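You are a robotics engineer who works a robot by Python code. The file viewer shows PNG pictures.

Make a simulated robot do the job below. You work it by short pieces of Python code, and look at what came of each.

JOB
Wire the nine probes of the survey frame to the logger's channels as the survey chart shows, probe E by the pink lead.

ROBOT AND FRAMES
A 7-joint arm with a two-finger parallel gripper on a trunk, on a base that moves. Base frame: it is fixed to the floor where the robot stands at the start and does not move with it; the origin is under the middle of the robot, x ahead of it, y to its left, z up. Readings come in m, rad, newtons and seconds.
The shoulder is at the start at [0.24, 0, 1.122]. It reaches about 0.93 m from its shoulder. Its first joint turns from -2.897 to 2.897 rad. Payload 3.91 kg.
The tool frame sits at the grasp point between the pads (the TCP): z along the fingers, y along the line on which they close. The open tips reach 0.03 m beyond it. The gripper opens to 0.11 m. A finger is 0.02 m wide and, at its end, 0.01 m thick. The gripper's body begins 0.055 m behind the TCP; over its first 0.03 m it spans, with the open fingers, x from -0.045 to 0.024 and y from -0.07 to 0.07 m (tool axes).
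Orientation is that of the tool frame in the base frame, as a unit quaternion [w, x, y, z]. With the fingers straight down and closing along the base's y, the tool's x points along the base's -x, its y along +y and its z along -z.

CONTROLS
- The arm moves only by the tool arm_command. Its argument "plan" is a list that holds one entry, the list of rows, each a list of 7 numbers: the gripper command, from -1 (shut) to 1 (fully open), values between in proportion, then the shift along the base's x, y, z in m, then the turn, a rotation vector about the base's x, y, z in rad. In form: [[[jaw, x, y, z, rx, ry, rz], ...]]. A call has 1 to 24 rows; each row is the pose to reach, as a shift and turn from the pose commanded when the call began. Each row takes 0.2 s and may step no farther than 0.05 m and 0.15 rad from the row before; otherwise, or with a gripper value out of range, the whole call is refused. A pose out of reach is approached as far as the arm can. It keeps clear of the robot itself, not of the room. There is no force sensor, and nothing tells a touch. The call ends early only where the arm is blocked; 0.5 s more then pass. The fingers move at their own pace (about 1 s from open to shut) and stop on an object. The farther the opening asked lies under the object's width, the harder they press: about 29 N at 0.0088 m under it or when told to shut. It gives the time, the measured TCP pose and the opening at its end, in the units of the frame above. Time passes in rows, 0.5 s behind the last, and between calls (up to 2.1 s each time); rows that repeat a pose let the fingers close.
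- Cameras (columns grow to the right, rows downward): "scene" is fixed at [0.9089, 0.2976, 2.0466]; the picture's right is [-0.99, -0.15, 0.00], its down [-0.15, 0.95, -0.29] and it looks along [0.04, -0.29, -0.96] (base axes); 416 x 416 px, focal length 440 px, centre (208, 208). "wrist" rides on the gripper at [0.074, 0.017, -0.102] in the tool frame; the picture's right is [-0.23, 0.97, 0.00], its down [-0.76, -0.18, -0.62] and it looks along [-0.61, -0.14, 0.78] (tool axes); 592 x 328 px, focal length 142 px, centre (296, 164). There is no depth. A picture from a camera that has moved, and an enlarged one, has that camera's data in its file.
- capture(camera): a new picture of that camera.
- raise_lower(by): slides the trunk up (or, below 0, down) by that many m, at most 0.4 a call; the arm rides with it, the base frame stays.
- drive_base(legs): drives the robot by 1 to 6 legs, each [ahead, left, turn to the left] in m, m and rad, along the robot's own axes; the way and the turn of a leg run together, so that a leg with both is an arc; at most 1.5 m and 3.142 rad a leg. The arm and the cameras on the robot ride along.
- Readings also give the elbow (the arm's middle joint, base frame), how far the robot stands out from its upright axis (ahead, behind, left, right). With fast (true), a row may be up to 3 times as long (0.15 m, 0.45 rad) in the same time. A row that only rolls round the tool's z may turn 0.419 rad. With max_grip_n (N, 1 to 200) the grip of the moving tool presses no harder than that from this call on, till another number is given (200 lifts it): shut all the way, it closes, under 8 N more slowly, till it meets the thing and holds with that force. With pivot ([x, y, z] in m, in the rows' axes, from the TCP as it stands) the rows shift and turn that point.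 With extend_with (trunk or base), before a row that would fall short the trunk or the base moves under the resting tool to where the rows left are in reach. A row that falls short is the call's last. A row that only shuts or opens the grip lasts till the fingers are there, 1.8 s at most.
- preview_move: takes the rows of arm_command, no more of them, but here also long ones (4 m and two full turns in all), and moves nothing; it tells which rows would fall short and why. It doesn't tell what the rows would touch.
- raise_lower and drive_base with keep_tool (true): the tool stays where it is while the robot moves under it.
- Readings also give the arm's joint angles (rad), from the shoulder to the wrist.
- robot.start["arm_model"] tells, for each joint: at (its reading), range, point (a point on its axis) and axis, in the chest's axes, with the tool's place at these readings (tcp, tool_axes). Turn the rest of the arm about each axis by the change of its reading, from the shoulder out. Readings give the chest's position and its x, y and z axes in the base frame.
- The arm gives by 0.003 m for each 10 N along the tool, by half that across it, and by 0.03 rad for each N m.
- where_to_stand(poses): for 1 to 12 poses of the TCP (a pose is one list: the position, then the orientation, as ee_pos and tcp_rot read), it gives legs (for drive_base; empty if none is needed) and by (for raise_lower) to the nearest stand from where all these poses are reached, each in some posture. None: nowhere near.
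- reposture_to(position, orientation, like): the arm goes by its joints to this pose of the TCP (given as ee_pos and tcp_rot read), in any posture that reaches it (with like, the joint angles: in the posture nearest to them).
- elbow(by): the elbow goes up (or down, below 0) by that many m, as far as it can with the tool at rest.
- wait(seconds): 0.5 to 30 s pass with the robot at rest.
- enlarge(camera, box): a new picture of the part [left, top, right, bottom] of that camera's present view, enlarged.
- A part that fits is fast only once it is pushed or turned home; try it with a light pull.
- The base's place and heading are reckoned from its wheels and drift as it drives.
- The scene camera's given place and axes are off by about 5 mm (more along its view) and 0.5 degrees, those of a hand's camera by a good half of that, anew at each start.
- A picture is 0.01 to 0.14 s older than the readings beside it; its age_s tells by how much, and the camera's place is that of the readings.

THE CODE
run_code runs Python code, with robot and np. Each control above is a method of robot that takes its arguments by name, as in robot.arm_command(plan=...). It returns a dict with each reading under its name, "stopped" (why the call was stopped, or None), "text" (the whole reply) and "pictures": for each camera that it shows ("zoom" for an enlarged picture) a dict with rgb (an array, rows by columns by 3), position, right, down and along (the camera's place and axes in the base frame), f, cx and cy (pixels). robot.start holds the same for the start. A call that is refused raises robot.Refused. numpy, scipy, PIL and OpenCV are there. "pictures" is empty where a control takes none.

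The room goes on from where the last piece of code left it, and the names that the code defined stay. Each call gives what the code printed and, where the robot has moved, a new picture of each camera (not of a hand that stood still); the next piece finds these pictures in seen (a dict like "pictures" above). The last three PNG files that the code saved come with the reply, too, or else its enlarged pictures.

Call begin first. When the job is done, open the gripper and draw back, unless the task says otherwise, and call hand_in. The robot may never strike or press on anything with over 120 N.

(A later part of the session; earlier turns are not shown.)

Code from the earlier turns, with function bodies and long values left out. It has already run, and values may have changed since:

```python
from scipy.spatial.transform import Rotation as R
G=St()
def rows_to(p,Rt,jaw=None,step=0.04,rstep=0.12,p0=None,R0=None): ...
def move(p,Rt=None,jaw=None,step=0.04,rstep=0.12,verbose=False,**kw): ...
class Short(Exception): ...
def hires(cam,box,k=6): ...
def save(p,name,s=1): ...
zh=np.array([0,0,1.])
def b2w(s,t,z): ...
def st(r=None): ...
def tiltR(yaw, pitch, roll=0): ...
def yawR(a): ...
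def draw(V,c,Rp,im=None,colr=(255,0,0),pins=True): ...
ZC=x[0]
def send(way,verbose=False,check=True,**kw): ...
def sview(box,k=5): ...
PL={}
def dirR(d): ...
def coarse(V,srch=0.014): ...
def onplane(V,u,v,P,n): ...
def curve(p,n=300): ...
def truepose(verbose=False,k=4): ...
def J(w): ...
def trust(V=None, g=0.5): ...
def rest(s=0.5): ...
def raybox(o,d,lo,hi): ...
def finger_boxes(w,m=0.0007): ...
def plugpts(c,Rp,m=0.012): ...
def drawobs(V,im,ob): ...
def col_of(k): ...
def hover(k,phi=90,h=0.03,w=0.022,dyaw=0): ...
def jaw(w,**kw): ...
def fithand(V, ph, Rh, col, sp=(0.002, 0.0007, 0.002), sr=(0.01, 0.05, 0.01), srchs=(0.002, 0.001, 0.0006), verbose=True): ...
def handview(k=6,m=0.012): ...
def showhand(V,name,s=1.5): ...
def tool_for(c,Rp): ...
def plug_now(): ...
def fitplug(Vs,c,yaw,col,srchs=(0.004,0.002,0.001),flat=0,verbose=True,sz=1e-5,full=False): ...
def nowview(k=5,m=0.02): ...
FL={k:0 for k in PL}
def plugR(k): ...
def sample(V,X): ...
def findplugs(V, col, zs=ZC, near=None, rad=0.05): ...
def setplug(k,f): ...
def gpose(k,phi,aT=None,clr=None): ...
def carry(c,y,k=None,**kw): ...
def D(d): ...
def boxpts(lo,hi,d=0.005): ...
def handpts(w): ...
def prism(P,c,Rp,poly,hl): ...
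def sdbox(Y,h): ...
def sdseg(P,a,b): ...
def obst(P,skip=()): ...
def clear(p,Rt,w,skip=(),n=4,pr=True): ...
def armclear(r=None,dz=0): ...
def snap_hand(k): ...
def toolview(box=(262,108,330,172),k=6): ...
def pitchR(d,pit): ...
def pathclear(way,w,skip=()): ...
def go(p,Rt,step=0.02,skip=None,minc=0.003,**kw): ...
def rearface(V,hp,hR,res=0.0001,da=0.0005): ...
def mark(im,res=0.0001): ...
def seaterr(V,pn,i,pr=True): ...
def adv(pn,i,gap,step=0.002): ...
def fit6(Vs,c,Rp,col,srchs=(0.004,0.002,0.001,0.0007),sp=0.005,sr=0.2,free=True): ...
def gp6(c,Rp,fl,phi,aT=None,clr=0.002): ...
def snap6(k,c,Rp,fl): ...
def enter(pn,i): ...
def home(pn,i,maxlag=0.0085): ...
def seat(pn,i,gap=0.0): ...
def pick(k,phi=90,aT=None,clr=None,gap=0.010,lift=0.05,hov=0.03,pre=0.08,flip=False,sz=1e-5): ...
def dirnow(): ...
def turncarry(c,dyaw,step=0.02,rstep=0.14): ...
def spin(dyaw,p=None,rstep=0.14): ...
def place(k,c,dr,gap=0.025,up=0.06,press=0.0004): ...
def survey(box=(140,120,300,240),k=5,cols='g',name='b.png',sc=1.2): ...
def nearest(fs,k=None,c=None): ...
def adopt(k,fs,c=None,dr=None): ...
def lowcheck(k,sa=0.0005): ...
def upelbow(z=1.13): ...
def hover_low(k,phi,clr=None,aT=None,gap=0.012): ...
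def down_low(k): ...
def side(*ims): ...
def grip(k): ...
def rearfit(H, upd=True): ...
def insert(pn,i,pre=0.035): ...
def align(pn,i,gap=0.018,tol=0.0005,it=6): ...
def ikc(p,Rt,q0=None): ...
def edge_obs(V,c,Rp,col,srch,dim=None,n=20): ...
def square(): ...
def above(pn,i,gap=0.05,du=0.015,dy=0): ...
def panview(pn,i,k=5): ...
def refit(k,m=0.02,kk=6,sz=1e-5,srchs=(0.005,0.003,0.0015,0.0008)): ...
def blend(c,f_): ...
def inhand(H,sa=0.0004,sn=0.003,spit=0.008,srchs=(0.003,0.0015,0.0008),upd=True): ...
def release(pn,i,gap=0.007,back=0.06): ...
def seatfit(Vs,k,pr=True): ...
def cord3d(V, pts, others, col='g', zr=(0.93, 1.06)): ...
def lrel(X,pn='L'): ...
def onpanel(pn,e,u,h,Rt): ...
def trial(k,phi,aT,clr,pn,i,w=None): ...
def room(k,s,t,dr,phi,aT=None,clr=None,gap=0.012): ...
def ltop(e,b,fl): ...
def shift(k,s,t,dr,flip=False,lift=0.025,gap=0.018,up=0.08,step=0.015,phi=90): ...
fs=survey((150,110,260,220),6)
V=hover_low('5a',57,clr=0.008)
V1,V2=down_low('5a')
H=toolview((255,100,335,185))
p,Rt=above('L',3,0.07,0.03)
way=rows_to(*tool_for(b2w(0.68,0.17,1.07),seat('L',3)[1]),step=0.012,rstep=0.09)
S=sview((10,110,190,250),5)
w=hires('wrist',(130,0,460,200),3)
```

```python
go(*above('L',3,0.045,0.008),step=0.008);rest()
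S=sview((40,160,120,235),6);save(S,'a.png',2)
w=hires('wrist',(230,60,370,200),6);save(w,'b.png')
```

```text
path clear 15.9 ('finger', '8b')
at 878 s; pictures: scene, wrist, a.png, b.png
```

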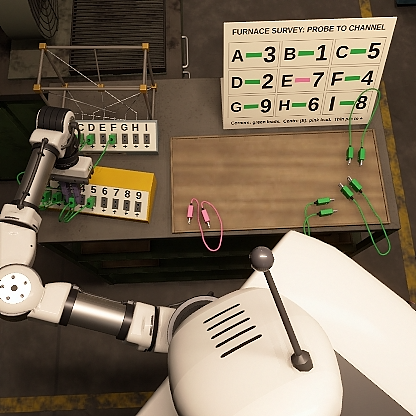

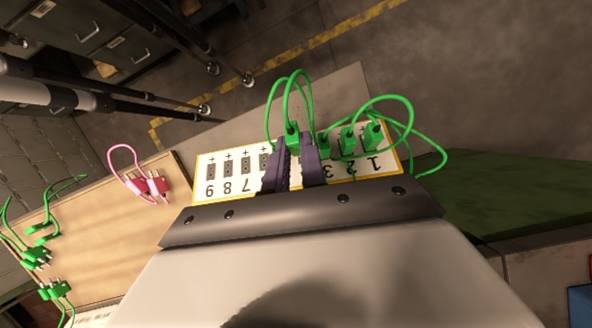

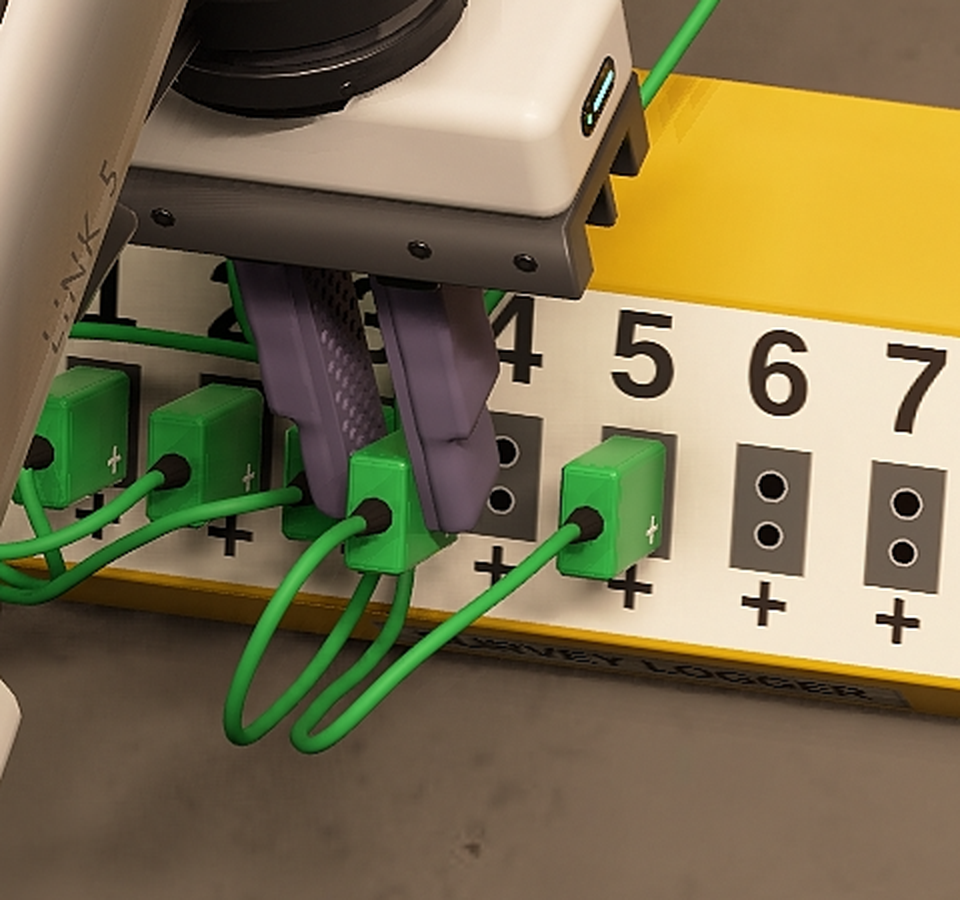

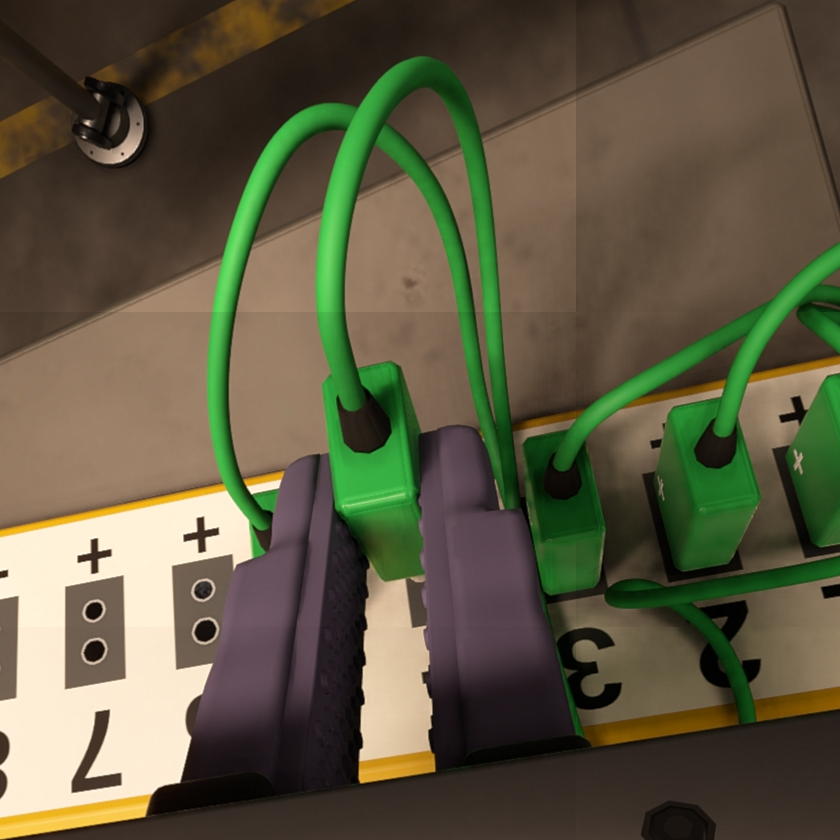

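```python
print(insert('L',3))
S=sview((40,160,120,235),6);save(S,'a.png',2)
```

```text
clear [(4.7, 'finger', 'logger'), (7.4, 'finger', '8b'), (7.4, 'finger', '1b')]
  path clear 10.1 ('finger', '8b')
  gap 35.02 tip y -0.68 u -0.16 rot [-0.19 -0.14  0.04] true-cmd [-0.09 -0.62 -0.27] n 15
  gap 18.18 tip y -0.65 u 0.56 rot [-0.24 -0.13  0.02] true-cmd [-0.23 -0.56  0.47] n 14
  gap 17.94 tip y 0.27 u 0.52 rot [ 0.19 -0.15 -0.32] true-cmd [-0.01  0.43  0.41] n 14
  gap 17.24 tip y 0.34 u -0.07 rot [ 0.21 -0.13 -0.23] true-cmd [ 0.71  0.42 -0.17] n 14
 cmd 14.0  gap 14.20 tip y 0.62 u -0.01 rot [ 0.2  -0.13 -0.25] true-cmd [-0.26  0.72 -0.11] n 15
 cmd 11.5  gap 11.97 tip y -0.03 u -0.21 rot [-0.05  0.14 -0.1 ] true-cmd [-0.41  0.07 -0.1 ] n 14
 cmd 9.0  gap 10.32 tip y -0.00 u 0.00 rot [-0.08  0.18  0.01] true-cmd [-1.23  0.03  0.15] n 14
 cmd 6.0  gap 7.50 tip y -0.06 u -0.03 rot [-0.07  0.3  -0.01] true-cmd [-1.36 -0.02  0.21] n 15
 cmd 3.0  gap 5.40 tip y -0.09 u -0.29 rot [-0.08  0.23  0.07] true-cmd [-2.29 -0.11 -0.11] n 15
 cmd 0.0  gap 4.14 tip y -0.08 u -0.38 rot [-0.04  0.53  0.13] true-cmd [-3.9  -0.16  0.03] n 15
 cmd -3.0  gap -0.20 tip y -0.12 u -0.46 rot [-0.    0.47  0.12] true-cmd [-2.59 -0.21 -0.1 ] n 15
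 cmd -4.5  gap -0.28 tip y -0.07 u -0.42 rot [-0.02  0.55  0.14] true-cmd [-3.97 -0.18  0.01] n 15
 cmd -6.0  gap -0.36 tip y -0.11 u -0.45 rot [-0.01  0.59  0.13] true-cmd [-5.37 -0.2   0.01] n 15
 cmd 1.1  gap -0.41 tip y -0.11 u -0.38 rot [-0.06  0.09 -0.11] true-cmd [ 1.58  0.   -0.31] n 15
  home at -0.36, holds: True
 cmd -4.4  gap -0.42 tip y -0.12 u -0.43 rot [-0.06  0.39 -0.01] true-cmd [-3.77 -0.08 -0.12] n 15
(np.float64(-0.00036208981257487784), np.True_)
at 889 s; pictures: scene, wrist, c.png, a.png
```

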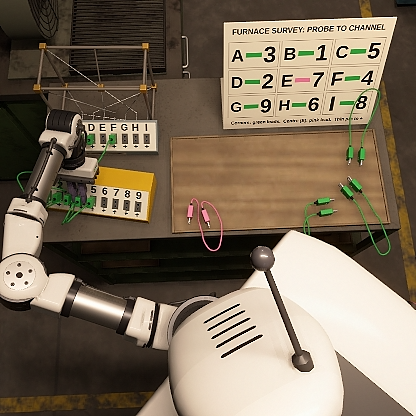

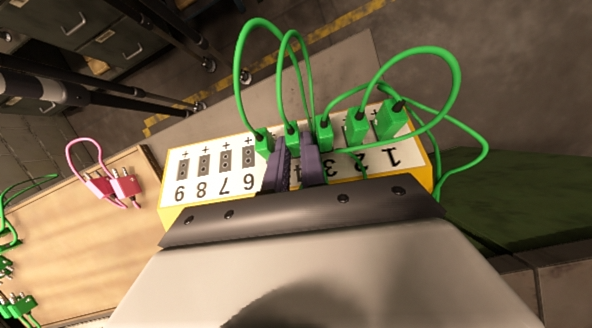

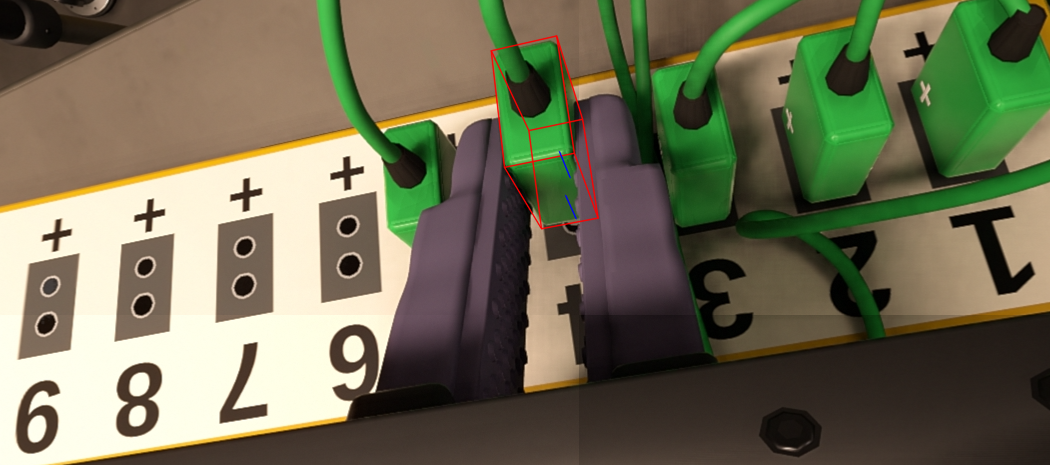

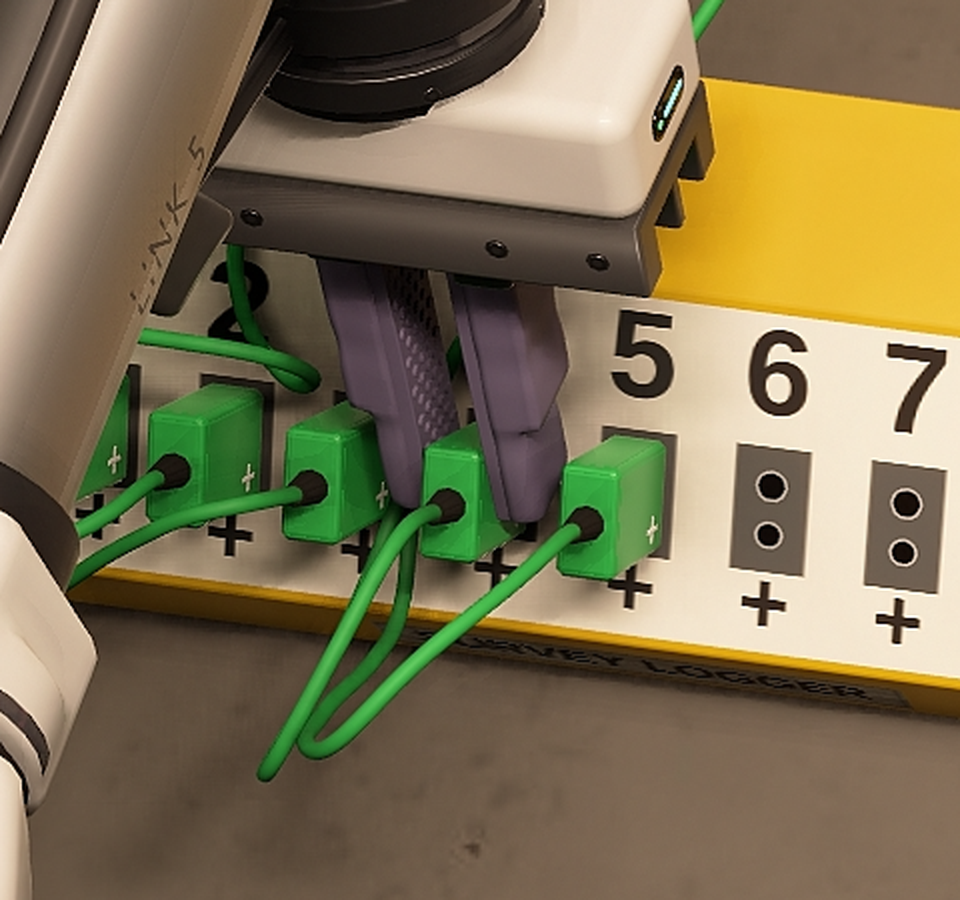

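```python
release('L',3,gap=0.005,back=0.07);G.k=None
go(G.p+zh*0.05,G.R,step=0.02,skip=());rest()
w=hires('wrist',(150,30,460,200),4);save(w,'a.png')
move(b2w(0.66,0.13,1.13),tiltR(0,0),step=0.03)
move(b2w(0.52,0.10,1.02),tiltR(0,0),step=0.03);rest();trust();st()
V=hires('wrist',(200,0,400,150),5);save(V,'c.png')
S=sview((160,170,260,270),6);save(S,'b.png',1.5)
```

```text
path clear 4.4 ('finger', '8b')
  path clear 21.0 ('finger', '1b')
  path clear 61.4 ('finger', '5a')
tcp b [0.522  0.1019 1.0197] elbow b [ 0.8263 -0.0927  1.2442] q [-0.361, 1.827, 1.463, 2.262, -1.841, -1.492, -1.103] w 0.0179 chest z 1.1508
at 898 s; pictures: scene, wrist, a.png, c.png, b.png
```

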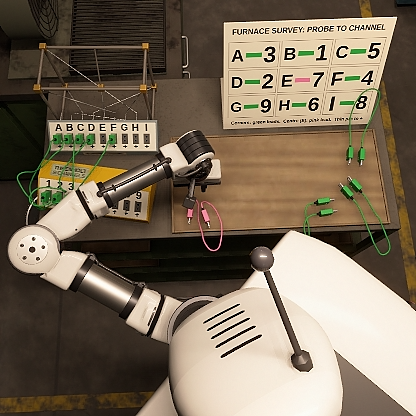

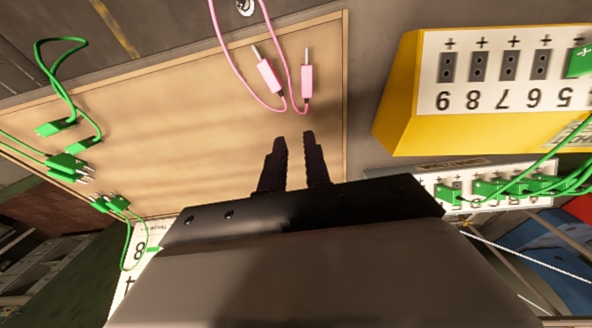

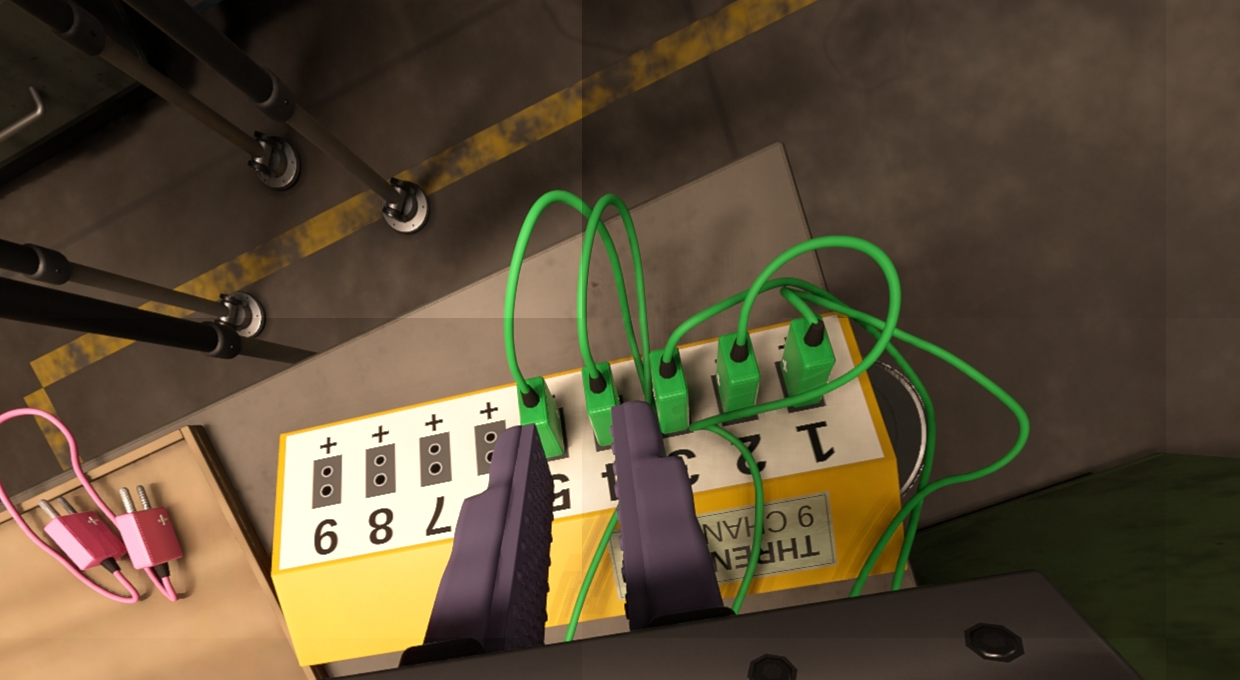

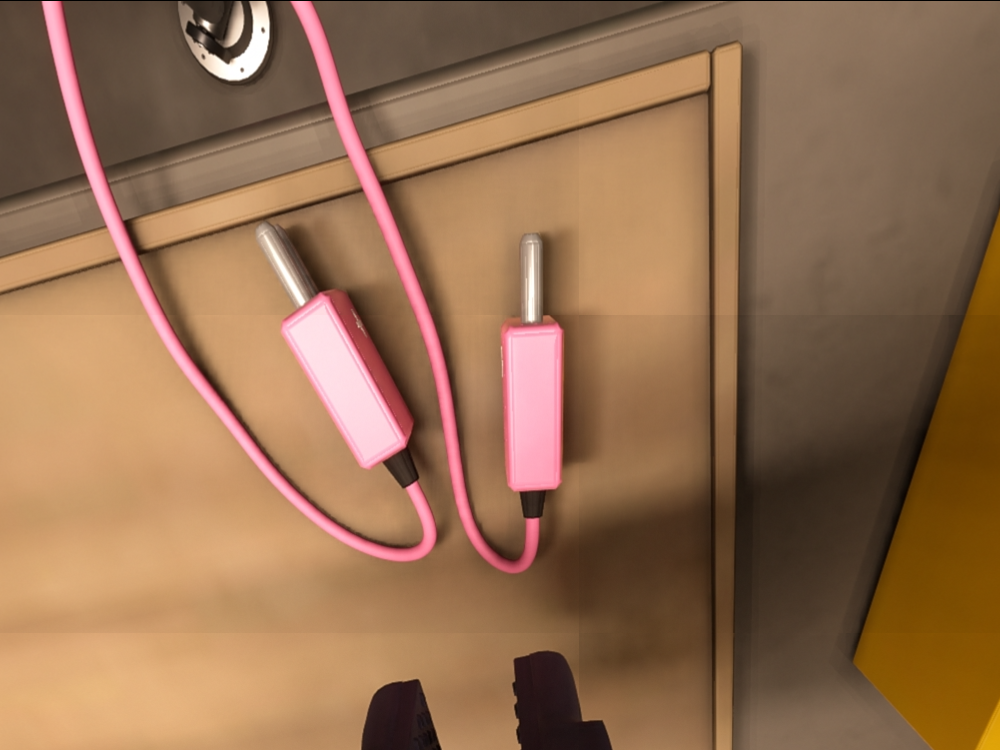

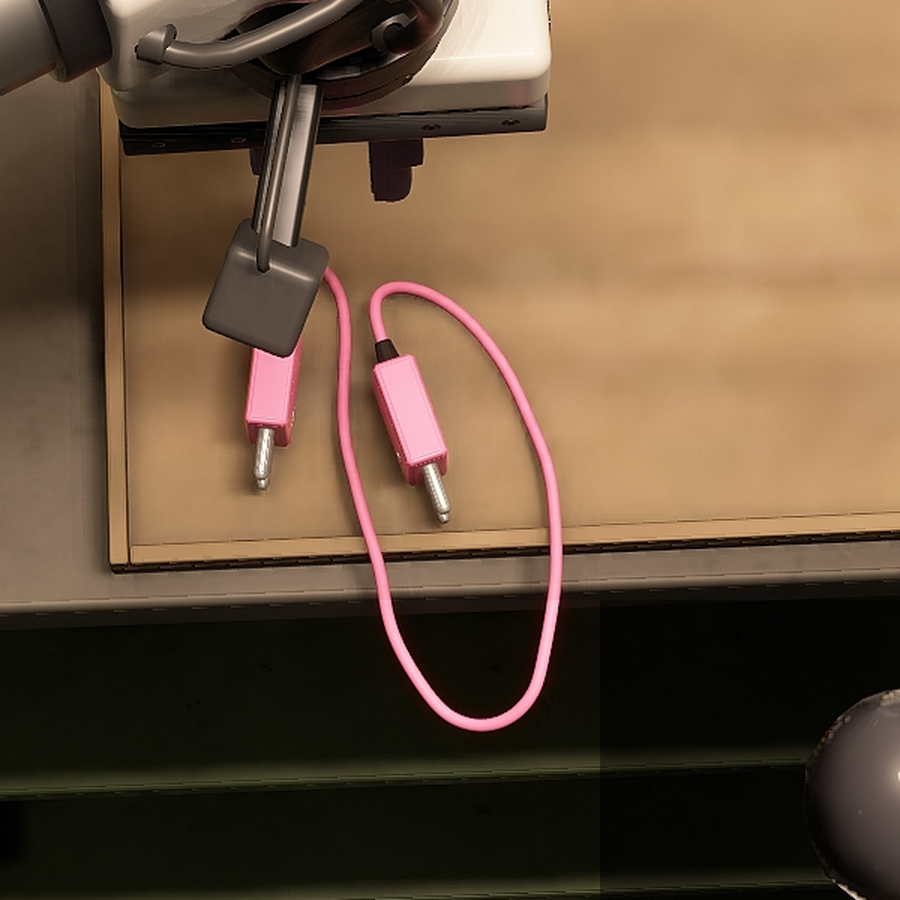

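```python
move(b2w(0.50,0.14,1.10),tiltR(0,0),step=0.04);rest()
fs=survey((260,70,410,260),5)
for k in('6a','6b','7a','7b','9a','9b'): adopt(k,fs)
move(b2w(0.30,0.15,1.08),tiltR(-5,0),step=0.04);move(b2w(0.15,0.18,1.05),tiltR(-12,0),step=0.04)
V=shift('6a',0.215,0.195,128,flip=True);save(V['im'],'a.png')
move(b2w(0.40,0.12,1.08),step=0.04)
fs=survey((240,70,410,240),5)
```

```text
found [0.0943 0.2021 0.9251] dir 168 flat 0 inl 53 iou 0.76 [164.  72.]
  found [0.0631 0.1953 0.9251] dir 168 flat 0 inl 56 iou 0.82 [152.  71.]
  found [0.0932 0.108  0.9251] dir 34 flat 0 inl 64 iou 0.93 [115. 140.]
  found [0.1197 0.0904 0.9251] dir -146 flat 0 inl 64 iou 0.92 [118. 104.]
  found [0.1879 0.0682 0.9251] dir -84 flat 0 inl 42 iou 0.76 [115. 158.]
  found [0.1846 0.0366 0.9251] dir -84 flat 0 inl 37 iou 0.7 [118. 184.]
6a [0.0943 0.2021 0.9251] 168 0
6b [0.0631 0.1953 0.9251] 168 0
  (direction flipped)
7a [0.1197 0.0904 0.9251] 34 0
7b [0.0932 0.108  0.9251] 34 0
9a [0.1879 0.0682 0.9251] -84 0
9b [0.1846 0.0366 0.9251] -84 0
  clear [(4.0, 'finger', 'tray'), (4.0, 'finger', '6b'), (9.7, 'finger', 'bench')]
plug [0.0942 0.2007 0.9251] dir 166.8 n 35 inl 27 med 0.15
  refit d [-0.1 -1.5 -0. ] -1.2
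  width 0.0119
  dir now 128 q [0.59, 1.703, 1.637, 1.609, -1.707, -1.494, -0.483]
plug [0.2138 0.1941 0.9251] dir 128.5 n 35 inl 35 med 0.08
  refit d [-1.2 -0.9  0. ] 0.5
  found [0.0632 0.1953 0.9251] dir 168 flat 0 inl 56 iou 0.81 [156.  74.]
  found [0.2152 0.1947 0.9251] dir 129 flat 0 inl 49 iou 0.72 [198.  69.]
  found [0.0932 0.108  0.9251] dir 34 flat 0 inl 64 iou 0.94 [114. 140.]
  found [0.1197 0.0904 0.9251] dir -146 flat 0 inl 65 iou 0.92 [119. 106.]
  found [0.1879 0.0682 0.9251] dir -84 flat 0 inl 42 iou 0.75 [115. 164.]
  found [0.1846 0.0366 0.9251] dir -84 flat 0 inl 35 iou 0.7 [118. 171.]
at 921 s; pictures: scene, wrist, a.png, b.png
```

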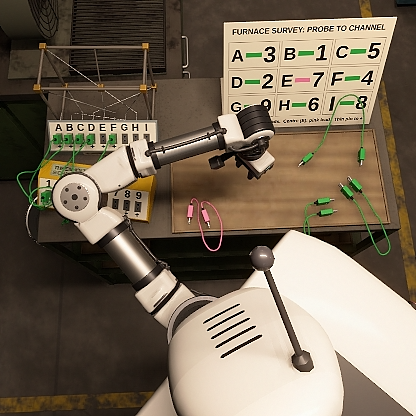

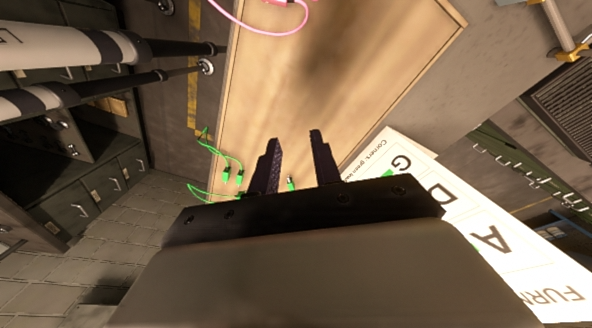

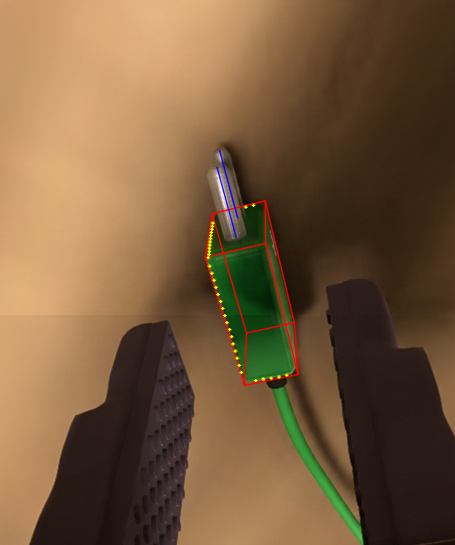

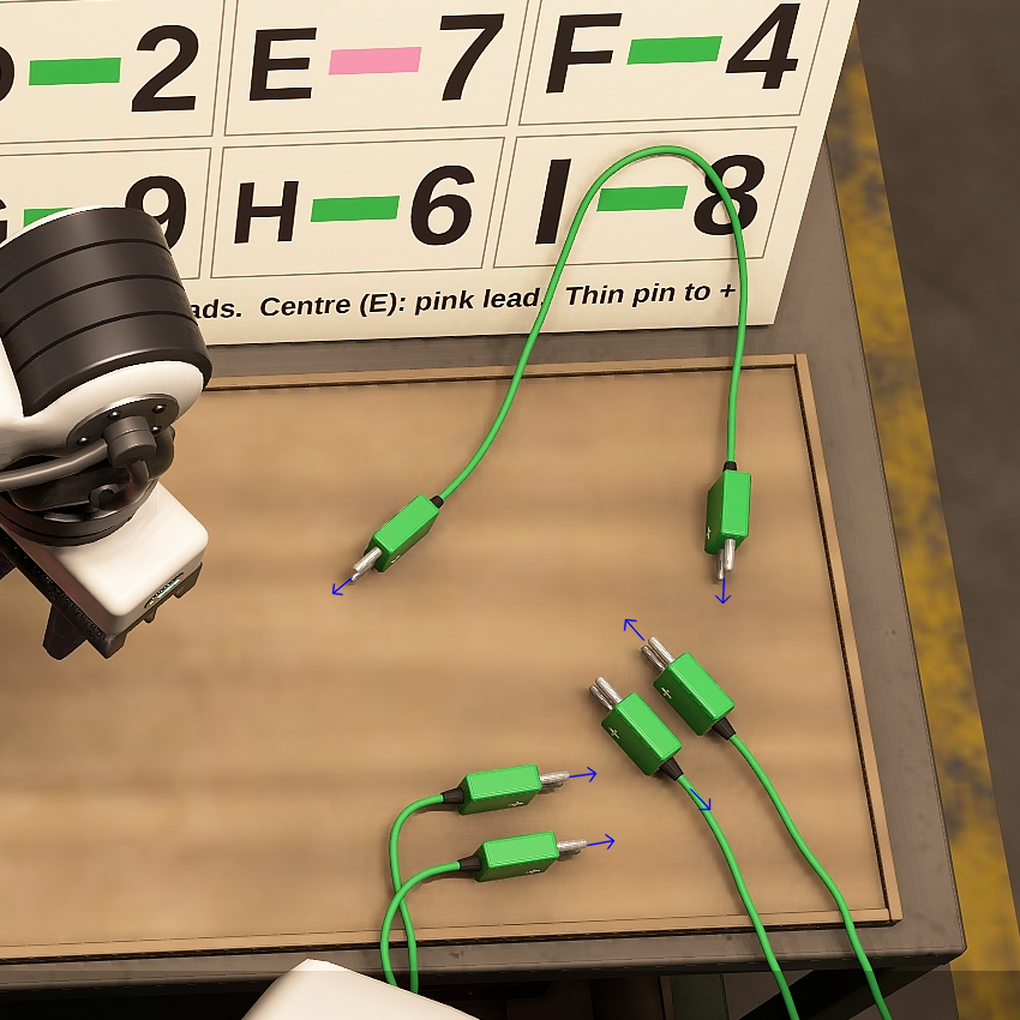

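```python
adopt('6a',fs);adopt('6b',fs)
move(b2w(0.15,0.18,1.05),tiltR(-12,0),step=0.04)
V=shift('6b',0.205,0.145,115,flip=True);save(V['im'],'a.png')
move(b2w(0.40,0.12,1.08),step=0.04)
fs=survey((240,70,410,240),5)
```

```text
6a [0.2152 0.1947 0.9251] 129 0
6b [0.0632 0.1953 0.9251] 168 0
  clear [(4.0, 'finger', 'tray'), (9.7, 'finger', 'bench'), (22.8, 'finger', 'rim')]
plug [0.0623 0.1954 0.9251] dir 167.8 n 35 inl 35 med 0.04
  refit d [-0.9  0.1  0. ] -0.1
  width 0.012
  dir now 115 q [0.588, 1.768, 1.67, 1.761, -1.747, -1.435, -0.394]
plug [0.2055 0.1445 0.9251] dir 115.3 n 35 inl 35 med 0.08
  refit d [ 0.5 -0.5  0. ] 0.3
  found [0.2151 0.1948 0.9251] dir 129 flat 0 inl 47 iou 0.71 [190.  85.]
  found [0.2053 0.1459 0.9251] dir 116 flat 0 inl 49 iou 0.72 [180.  60.]
  found [0.0932 0.108  0.9251] dir 34 flat 0 inl 64 iou 0.94 [115. 140.]
  found [0.1197 0.0904 0.9251] dir -146 flat 0 inl 65 iou 0.91 [118. 103.]
  found [0.1879 0.0682 0.9251] dir -84 flat 0 inl 42 iou 0.76 [116. 165.]
  found [0.1846 0.0366 0.9251] dir -84 flat 0 inl 35 iou 0.7 [118. 170.]
at 942 s; pictures: scene, wrist, a.png, b.png
```

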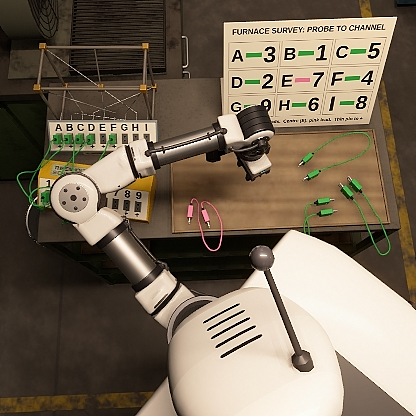

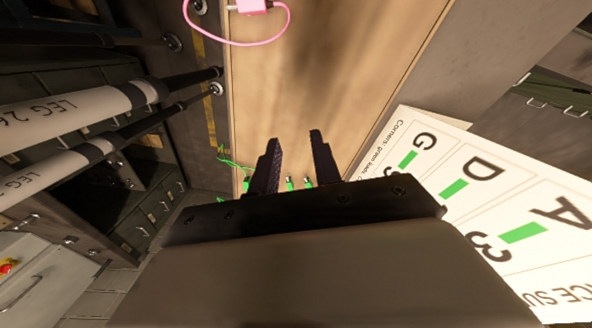

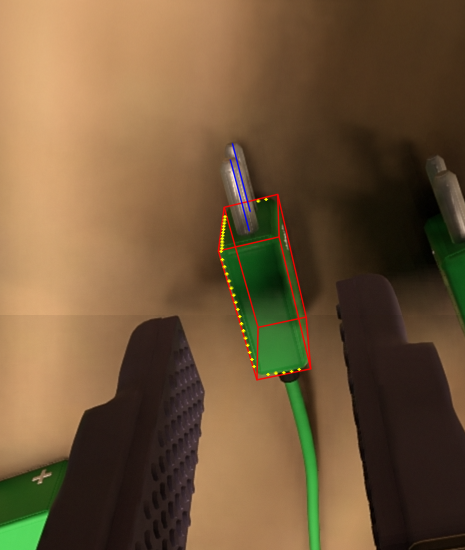

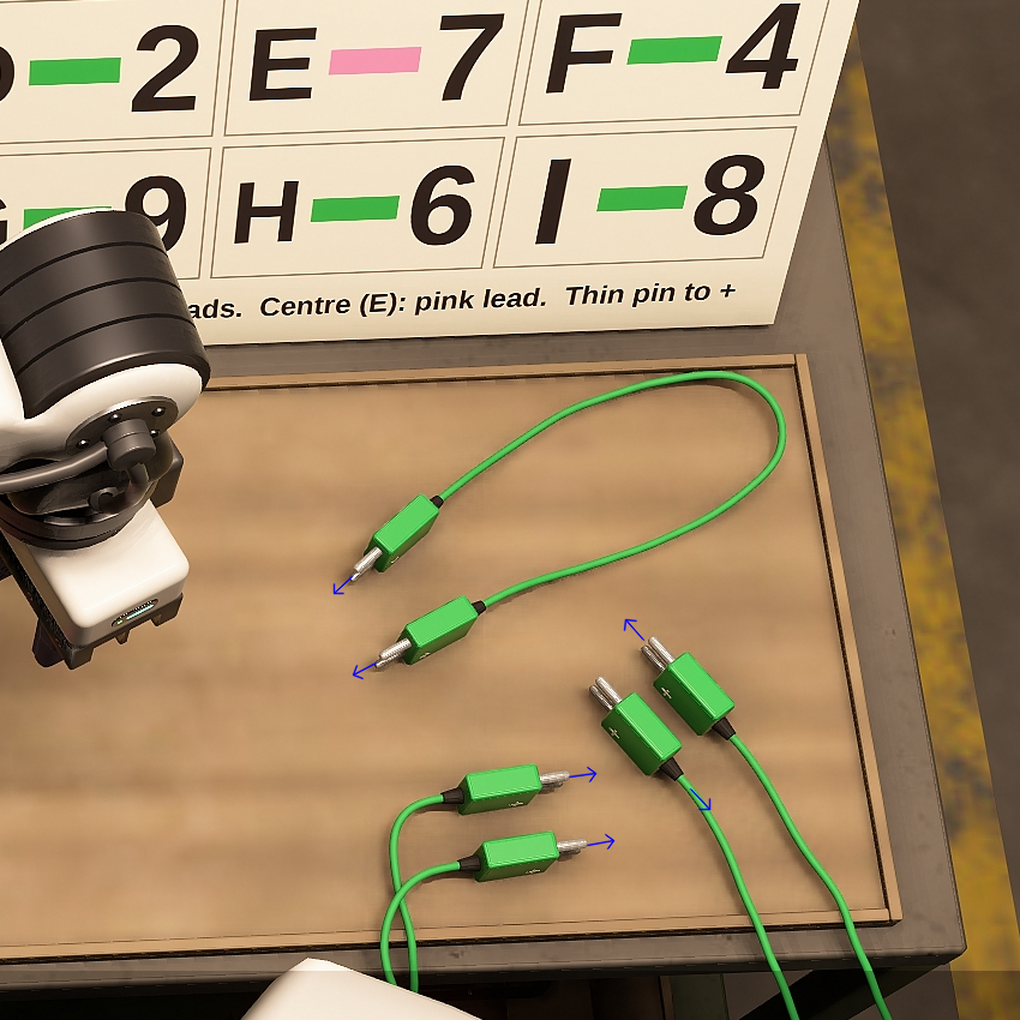

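```python
import io,contextlib
def resurvey(keys,box=(170,110,400,250),cols='g'):
    with contextlib.redirect_stdout(io.StringIO()): fs=survey(box,5,cols=cols,sc=1.1)
    for k in keys:
        old=PL[k][0].copy();f_=nearest(fs,k,None)
        if np.linalg.norm(f_[0][:2]-old[:2])>0.035: raise Short('lost '+k)
        adopt(k,fs)
        if FL[k]: raise Short(k+' lies flat')
    return fs
adopt('6a',fs);adopt('6b',fs)
V=shift('6a',0.35,0.205,105,flip=True)
move(b2w(0.50,0.13,1.08),step=0.04);resurvey(['6a','6b'])
V=shift('6b',0.43,0.15,75,flip=True)
move(b2w(0.56,0.13,1.08),step=0.04);fs=resurvey(['6a','6b'])
```

```text
6a [0.2151 0.1948 0.9251] 129 0
6b [0.2053 0.1459 0.9251] 116 0
  clear [(4.0, 'finger', 'tray'), (9.7, 'finger', 'bench'), (15.1, 'finger', '6b')]
plug [0.2136 0.1952 0.9251] dir 128.8 n 35 inl 35 med 0.09
  refit d [-1.5  0.4  0. ] -0.2
  width 0.0116
  dir now 105 q [0.244, 1.752, 1.656, 1.827, -1.721, -1.44, 0.052]
plug [0.3499 0.2037 0.9251] dir 105.6 n 35 inl 33 med 0.15
  refit d [-0.1 -1.3  0. ] 0.6
6a [0.3501 0.2042 0.9251] 106 0
6b [0.2046 0.1386 0.9251] 146 0
  clear [(4.0, 'finger', 'tray'), (9.7, 'finger', 'bench'), (40.3, 'finger', '9a')]
plug [0.2046 0.1381 0.9251] dir 146.9 n 35 inl 34 med 0.05
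  refit d [ 0.  -0.5  0. ] 0.8
  width 0.0119
  dir now 75 q [-0.024, 1.759, 1.625, 2.098, -1.705, -1.428, 0.581]
plug [0.4299 0.1509 0.9251] dir 75.3 n 35 inl 35 med 0.1
  refit d [-0.1  0.9  0. ] 0.3
  (direction flipped)
6a [0.3531 0.212  0.9251] 65 0
6b [0.4304 0.1507 0.9251] 75 0
at 982 s; pictures: scene, wrist, b.png
```

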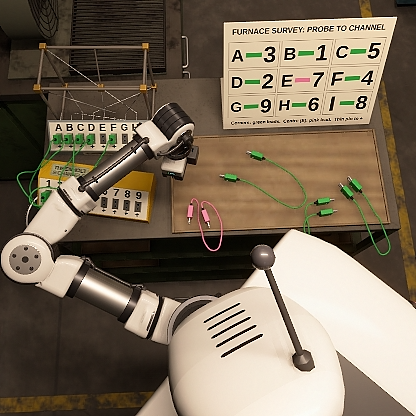

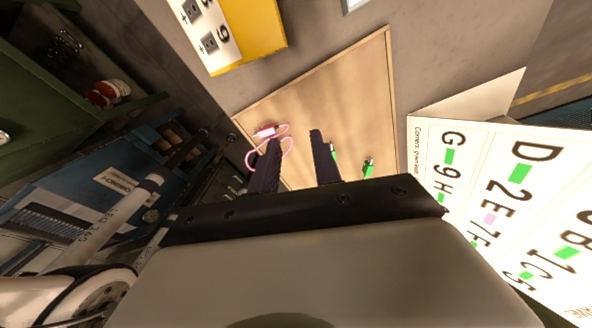

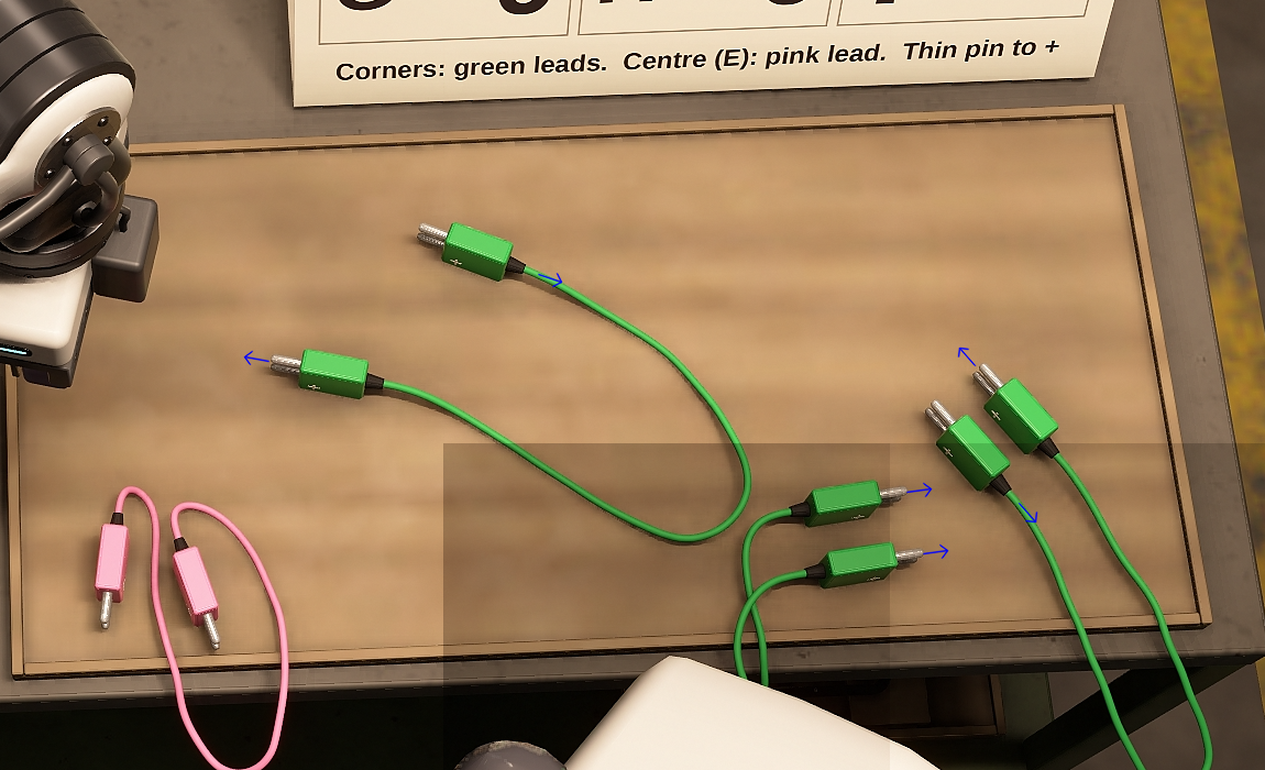

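```python
move(b2w(0.45,0.16,1.06),tiltR(0,0),step=0.04);move(b2w(0.37,0.20,1.03),tiltR(65,0),step=0.04)
V=shift('6a',0.485,0.24,70)
move(b2w(0.60,0.18,1.11),tiltR(45,0),step=0.04);resurvey(['6a','6b'])
move(b2w(0.45,0.15,1.03),tiltR(85,0),step=0.04)
V=shift('6b',0.54,0.198,42)
move(b2w(0.63,0.18,1.12),tiltR(40,0),step=0.04);fs=resurvey(['6a','6b'])
```

```text
clear [(4.0, 'finger', 'tray'), (9.7, 'finger', 'bench'), (41.1, 'finger', 'rim')]
plug [0.3531 0.212  0.9251] dir 65.2 n 34 inl 34 med 0.07
  refit d [-0.  -0.1  0. ] 0.3
  width 0.012
  dir now 70 q [-0.017, 1.817, 1.705, 1.806, -1.782, -1.384, -2.175]
plug [0.4848 0.24   0.9251] dir 70.0 n 34 inl 34 med 0.03
  refit d [-0.2 -0.   0. ] -0.0
  (direction flipped)
6a [0.485  0.24   0.9251] 70 0
  (direction flipped)
6b [0.4317 0.1494 0.9251] 82 0
  clear [(4.0, 'finger', 'tray'), (9.7, 'finger', 'bench'), (56.4, 'finger', '6a')]
plug [0.4317 0.1488 0.9251] dir 81.4 n 34 inl 34 med 0.05
  refit d [-0.  -0.6  0. ] -0.5
  width 0.0119
  dir now 42 q [-0.213, 1.775, 1.646, 1.955, -1.738, -1.424, -1.653]
plug [0.5403 0.1965 0.9251] dir 42.7 n 34 inl 34 med 0.03
  refit d [ 0.3 -1.5  0. ] 0.7
6a [0.4841 0.2425 0.9251] 52 0
6b [0.5407 0.1973 0.9251] 43 0
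at 1026 s; pictures: scene, wrist, b.png
```

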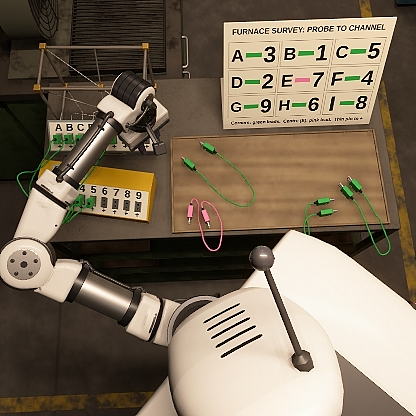

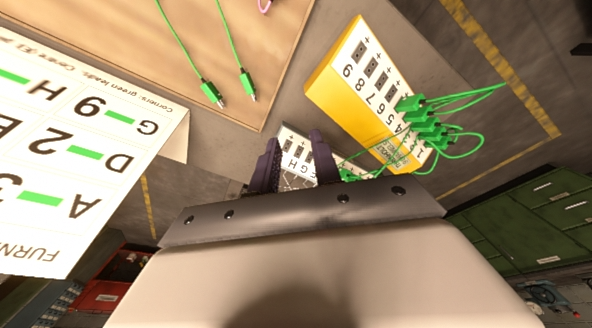

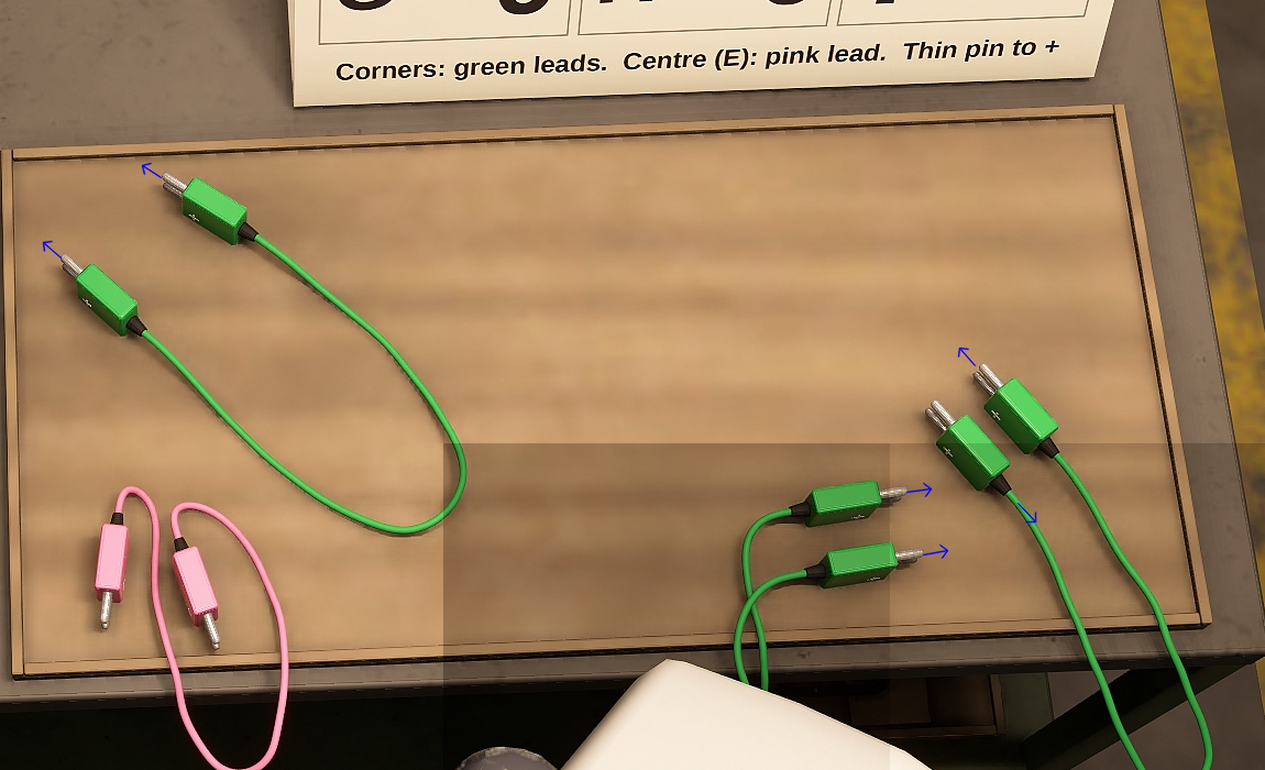

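```python
def take_frame(k,i):
    V=hover_low(k,34)
    V1,V2=down_low(k);save(side(V['im'],V1['im'],V2['im']),'a.png')
    grip(k);rest()
    H=toolview();top,bot,im=rearfit(H);save(side(draw(H,G.hp,G.hR),im),'b.png')
    if not np.isfinite(top+bot) or abs(top+bot)/2>0.003 or abs(top-bot-0.0248)>0.001: raise Short('rear fit doubtful')
    G.hp=G.hp+G.hR.apply([0,0,(top+bot)/2-0.0002])
    c,Rs=seat('F',i,0.06)
    Rm=yawR(D(15))*R.from_rotvec([0,np.radians(35),0])
    way=rows_to(*tool_for(b2w(0.585,0.205,1.005),Rm),step=0.008,rstep=0.07);pathclear(way,0.012,(k,));send(way)
    way=rows_to(*tool_for(b2w(0.65,0.232,1.025),Rs),step=0.006,rstep=0.06);pathclear(way,0.012,(k,));send(way)
    go(*tool_for(c,Rs),step=0.005);rest()
    save(sview((90,110,280,240),5),'c.png')
take_frame('6b',7)
```

```text
clear [(5.2, 'finger', 'tray'), (9.4, 'cam', 'tray'), (10.9, 'finger', 'bench'), (15.1, 'cam', 'bench')]
  path clear 70.5 ('finger', '6b')
  arm clear [(91, '3b'), (92, 'tray'), (97, 'rim')] elbow [ 0.7463 -0.0018  1.2765]
  path clear 35.2 ('finger', 'tray')
in hand: d mm [0.1  0.58 0.45] deg [-0.01  0.01  0.06] n 32 inl 32
  arm clear [(94, 'tray'), (94, '3b'), (98, 'rim')] elbow [0.739  0.0146 1.2372]
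  path clear 15.2 ('finger', 'tray')
in hand: d mm [ 0.07 -0.62  0.67] deg [0.01 0.   0.03] n 14 inl 14
  path clear 5.2 ('finger', 'tray')
in hand: d mm [-0.05 -0.52 -0.19] deg [ 0.   -0.01  0.06] n 13 inl 13
  width 0.012
  rear face top 12.80 bottom -12.40
  path clear 55.9 ('cam', '3b')
  path clear 33.3 ('body', 'frame')
  path clear 33.4 ('body', 'frame')
at 1045 s; pictures: scene, wrist, a.png, b.png, c.png
```

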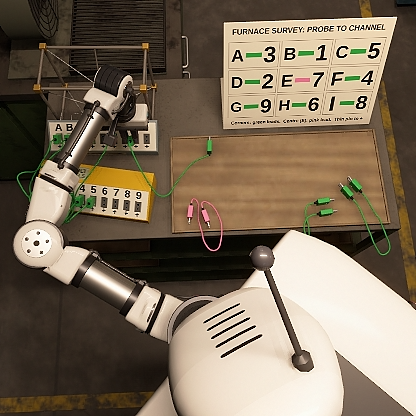

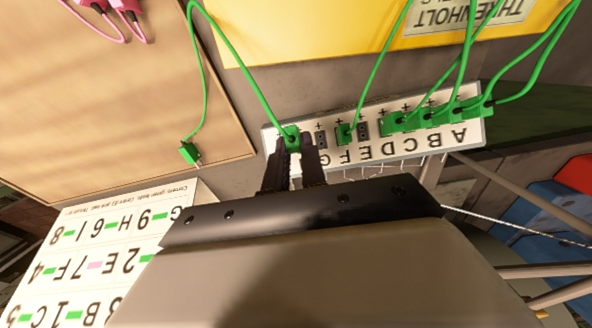

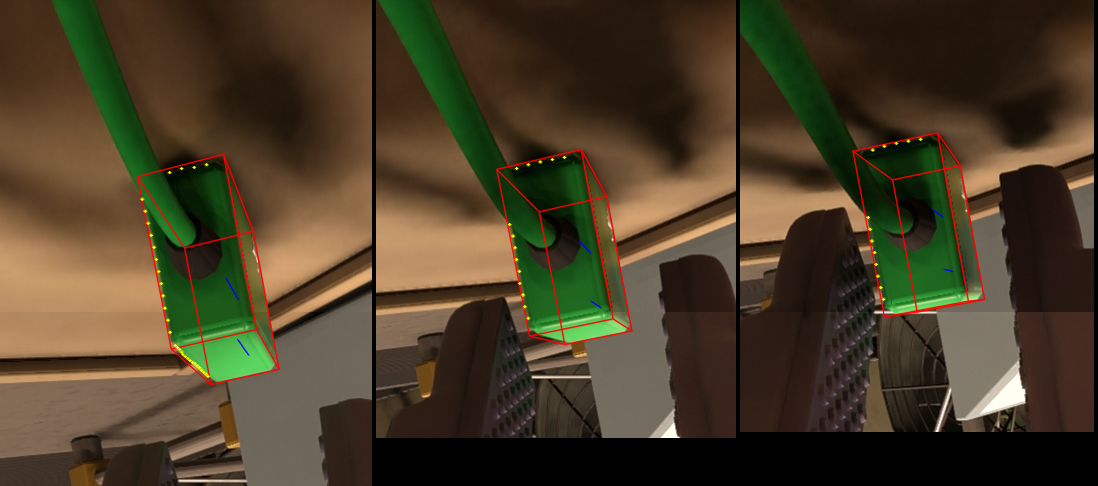

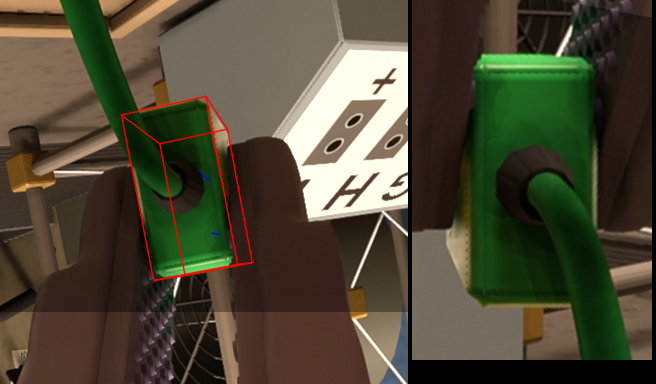

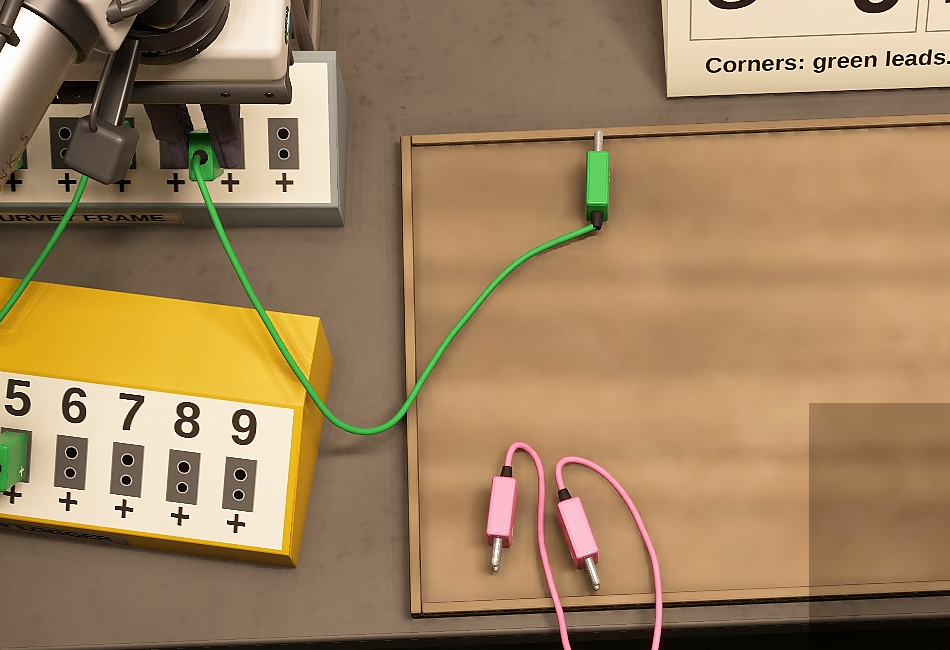

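```python
save(sview((185,125,235,175),6),'a.png',3)
save(hires('wrist',(165,105,230,180),6),'b.png',2)
```

```text
at 1045 s; pictures: a.png, b.png
```

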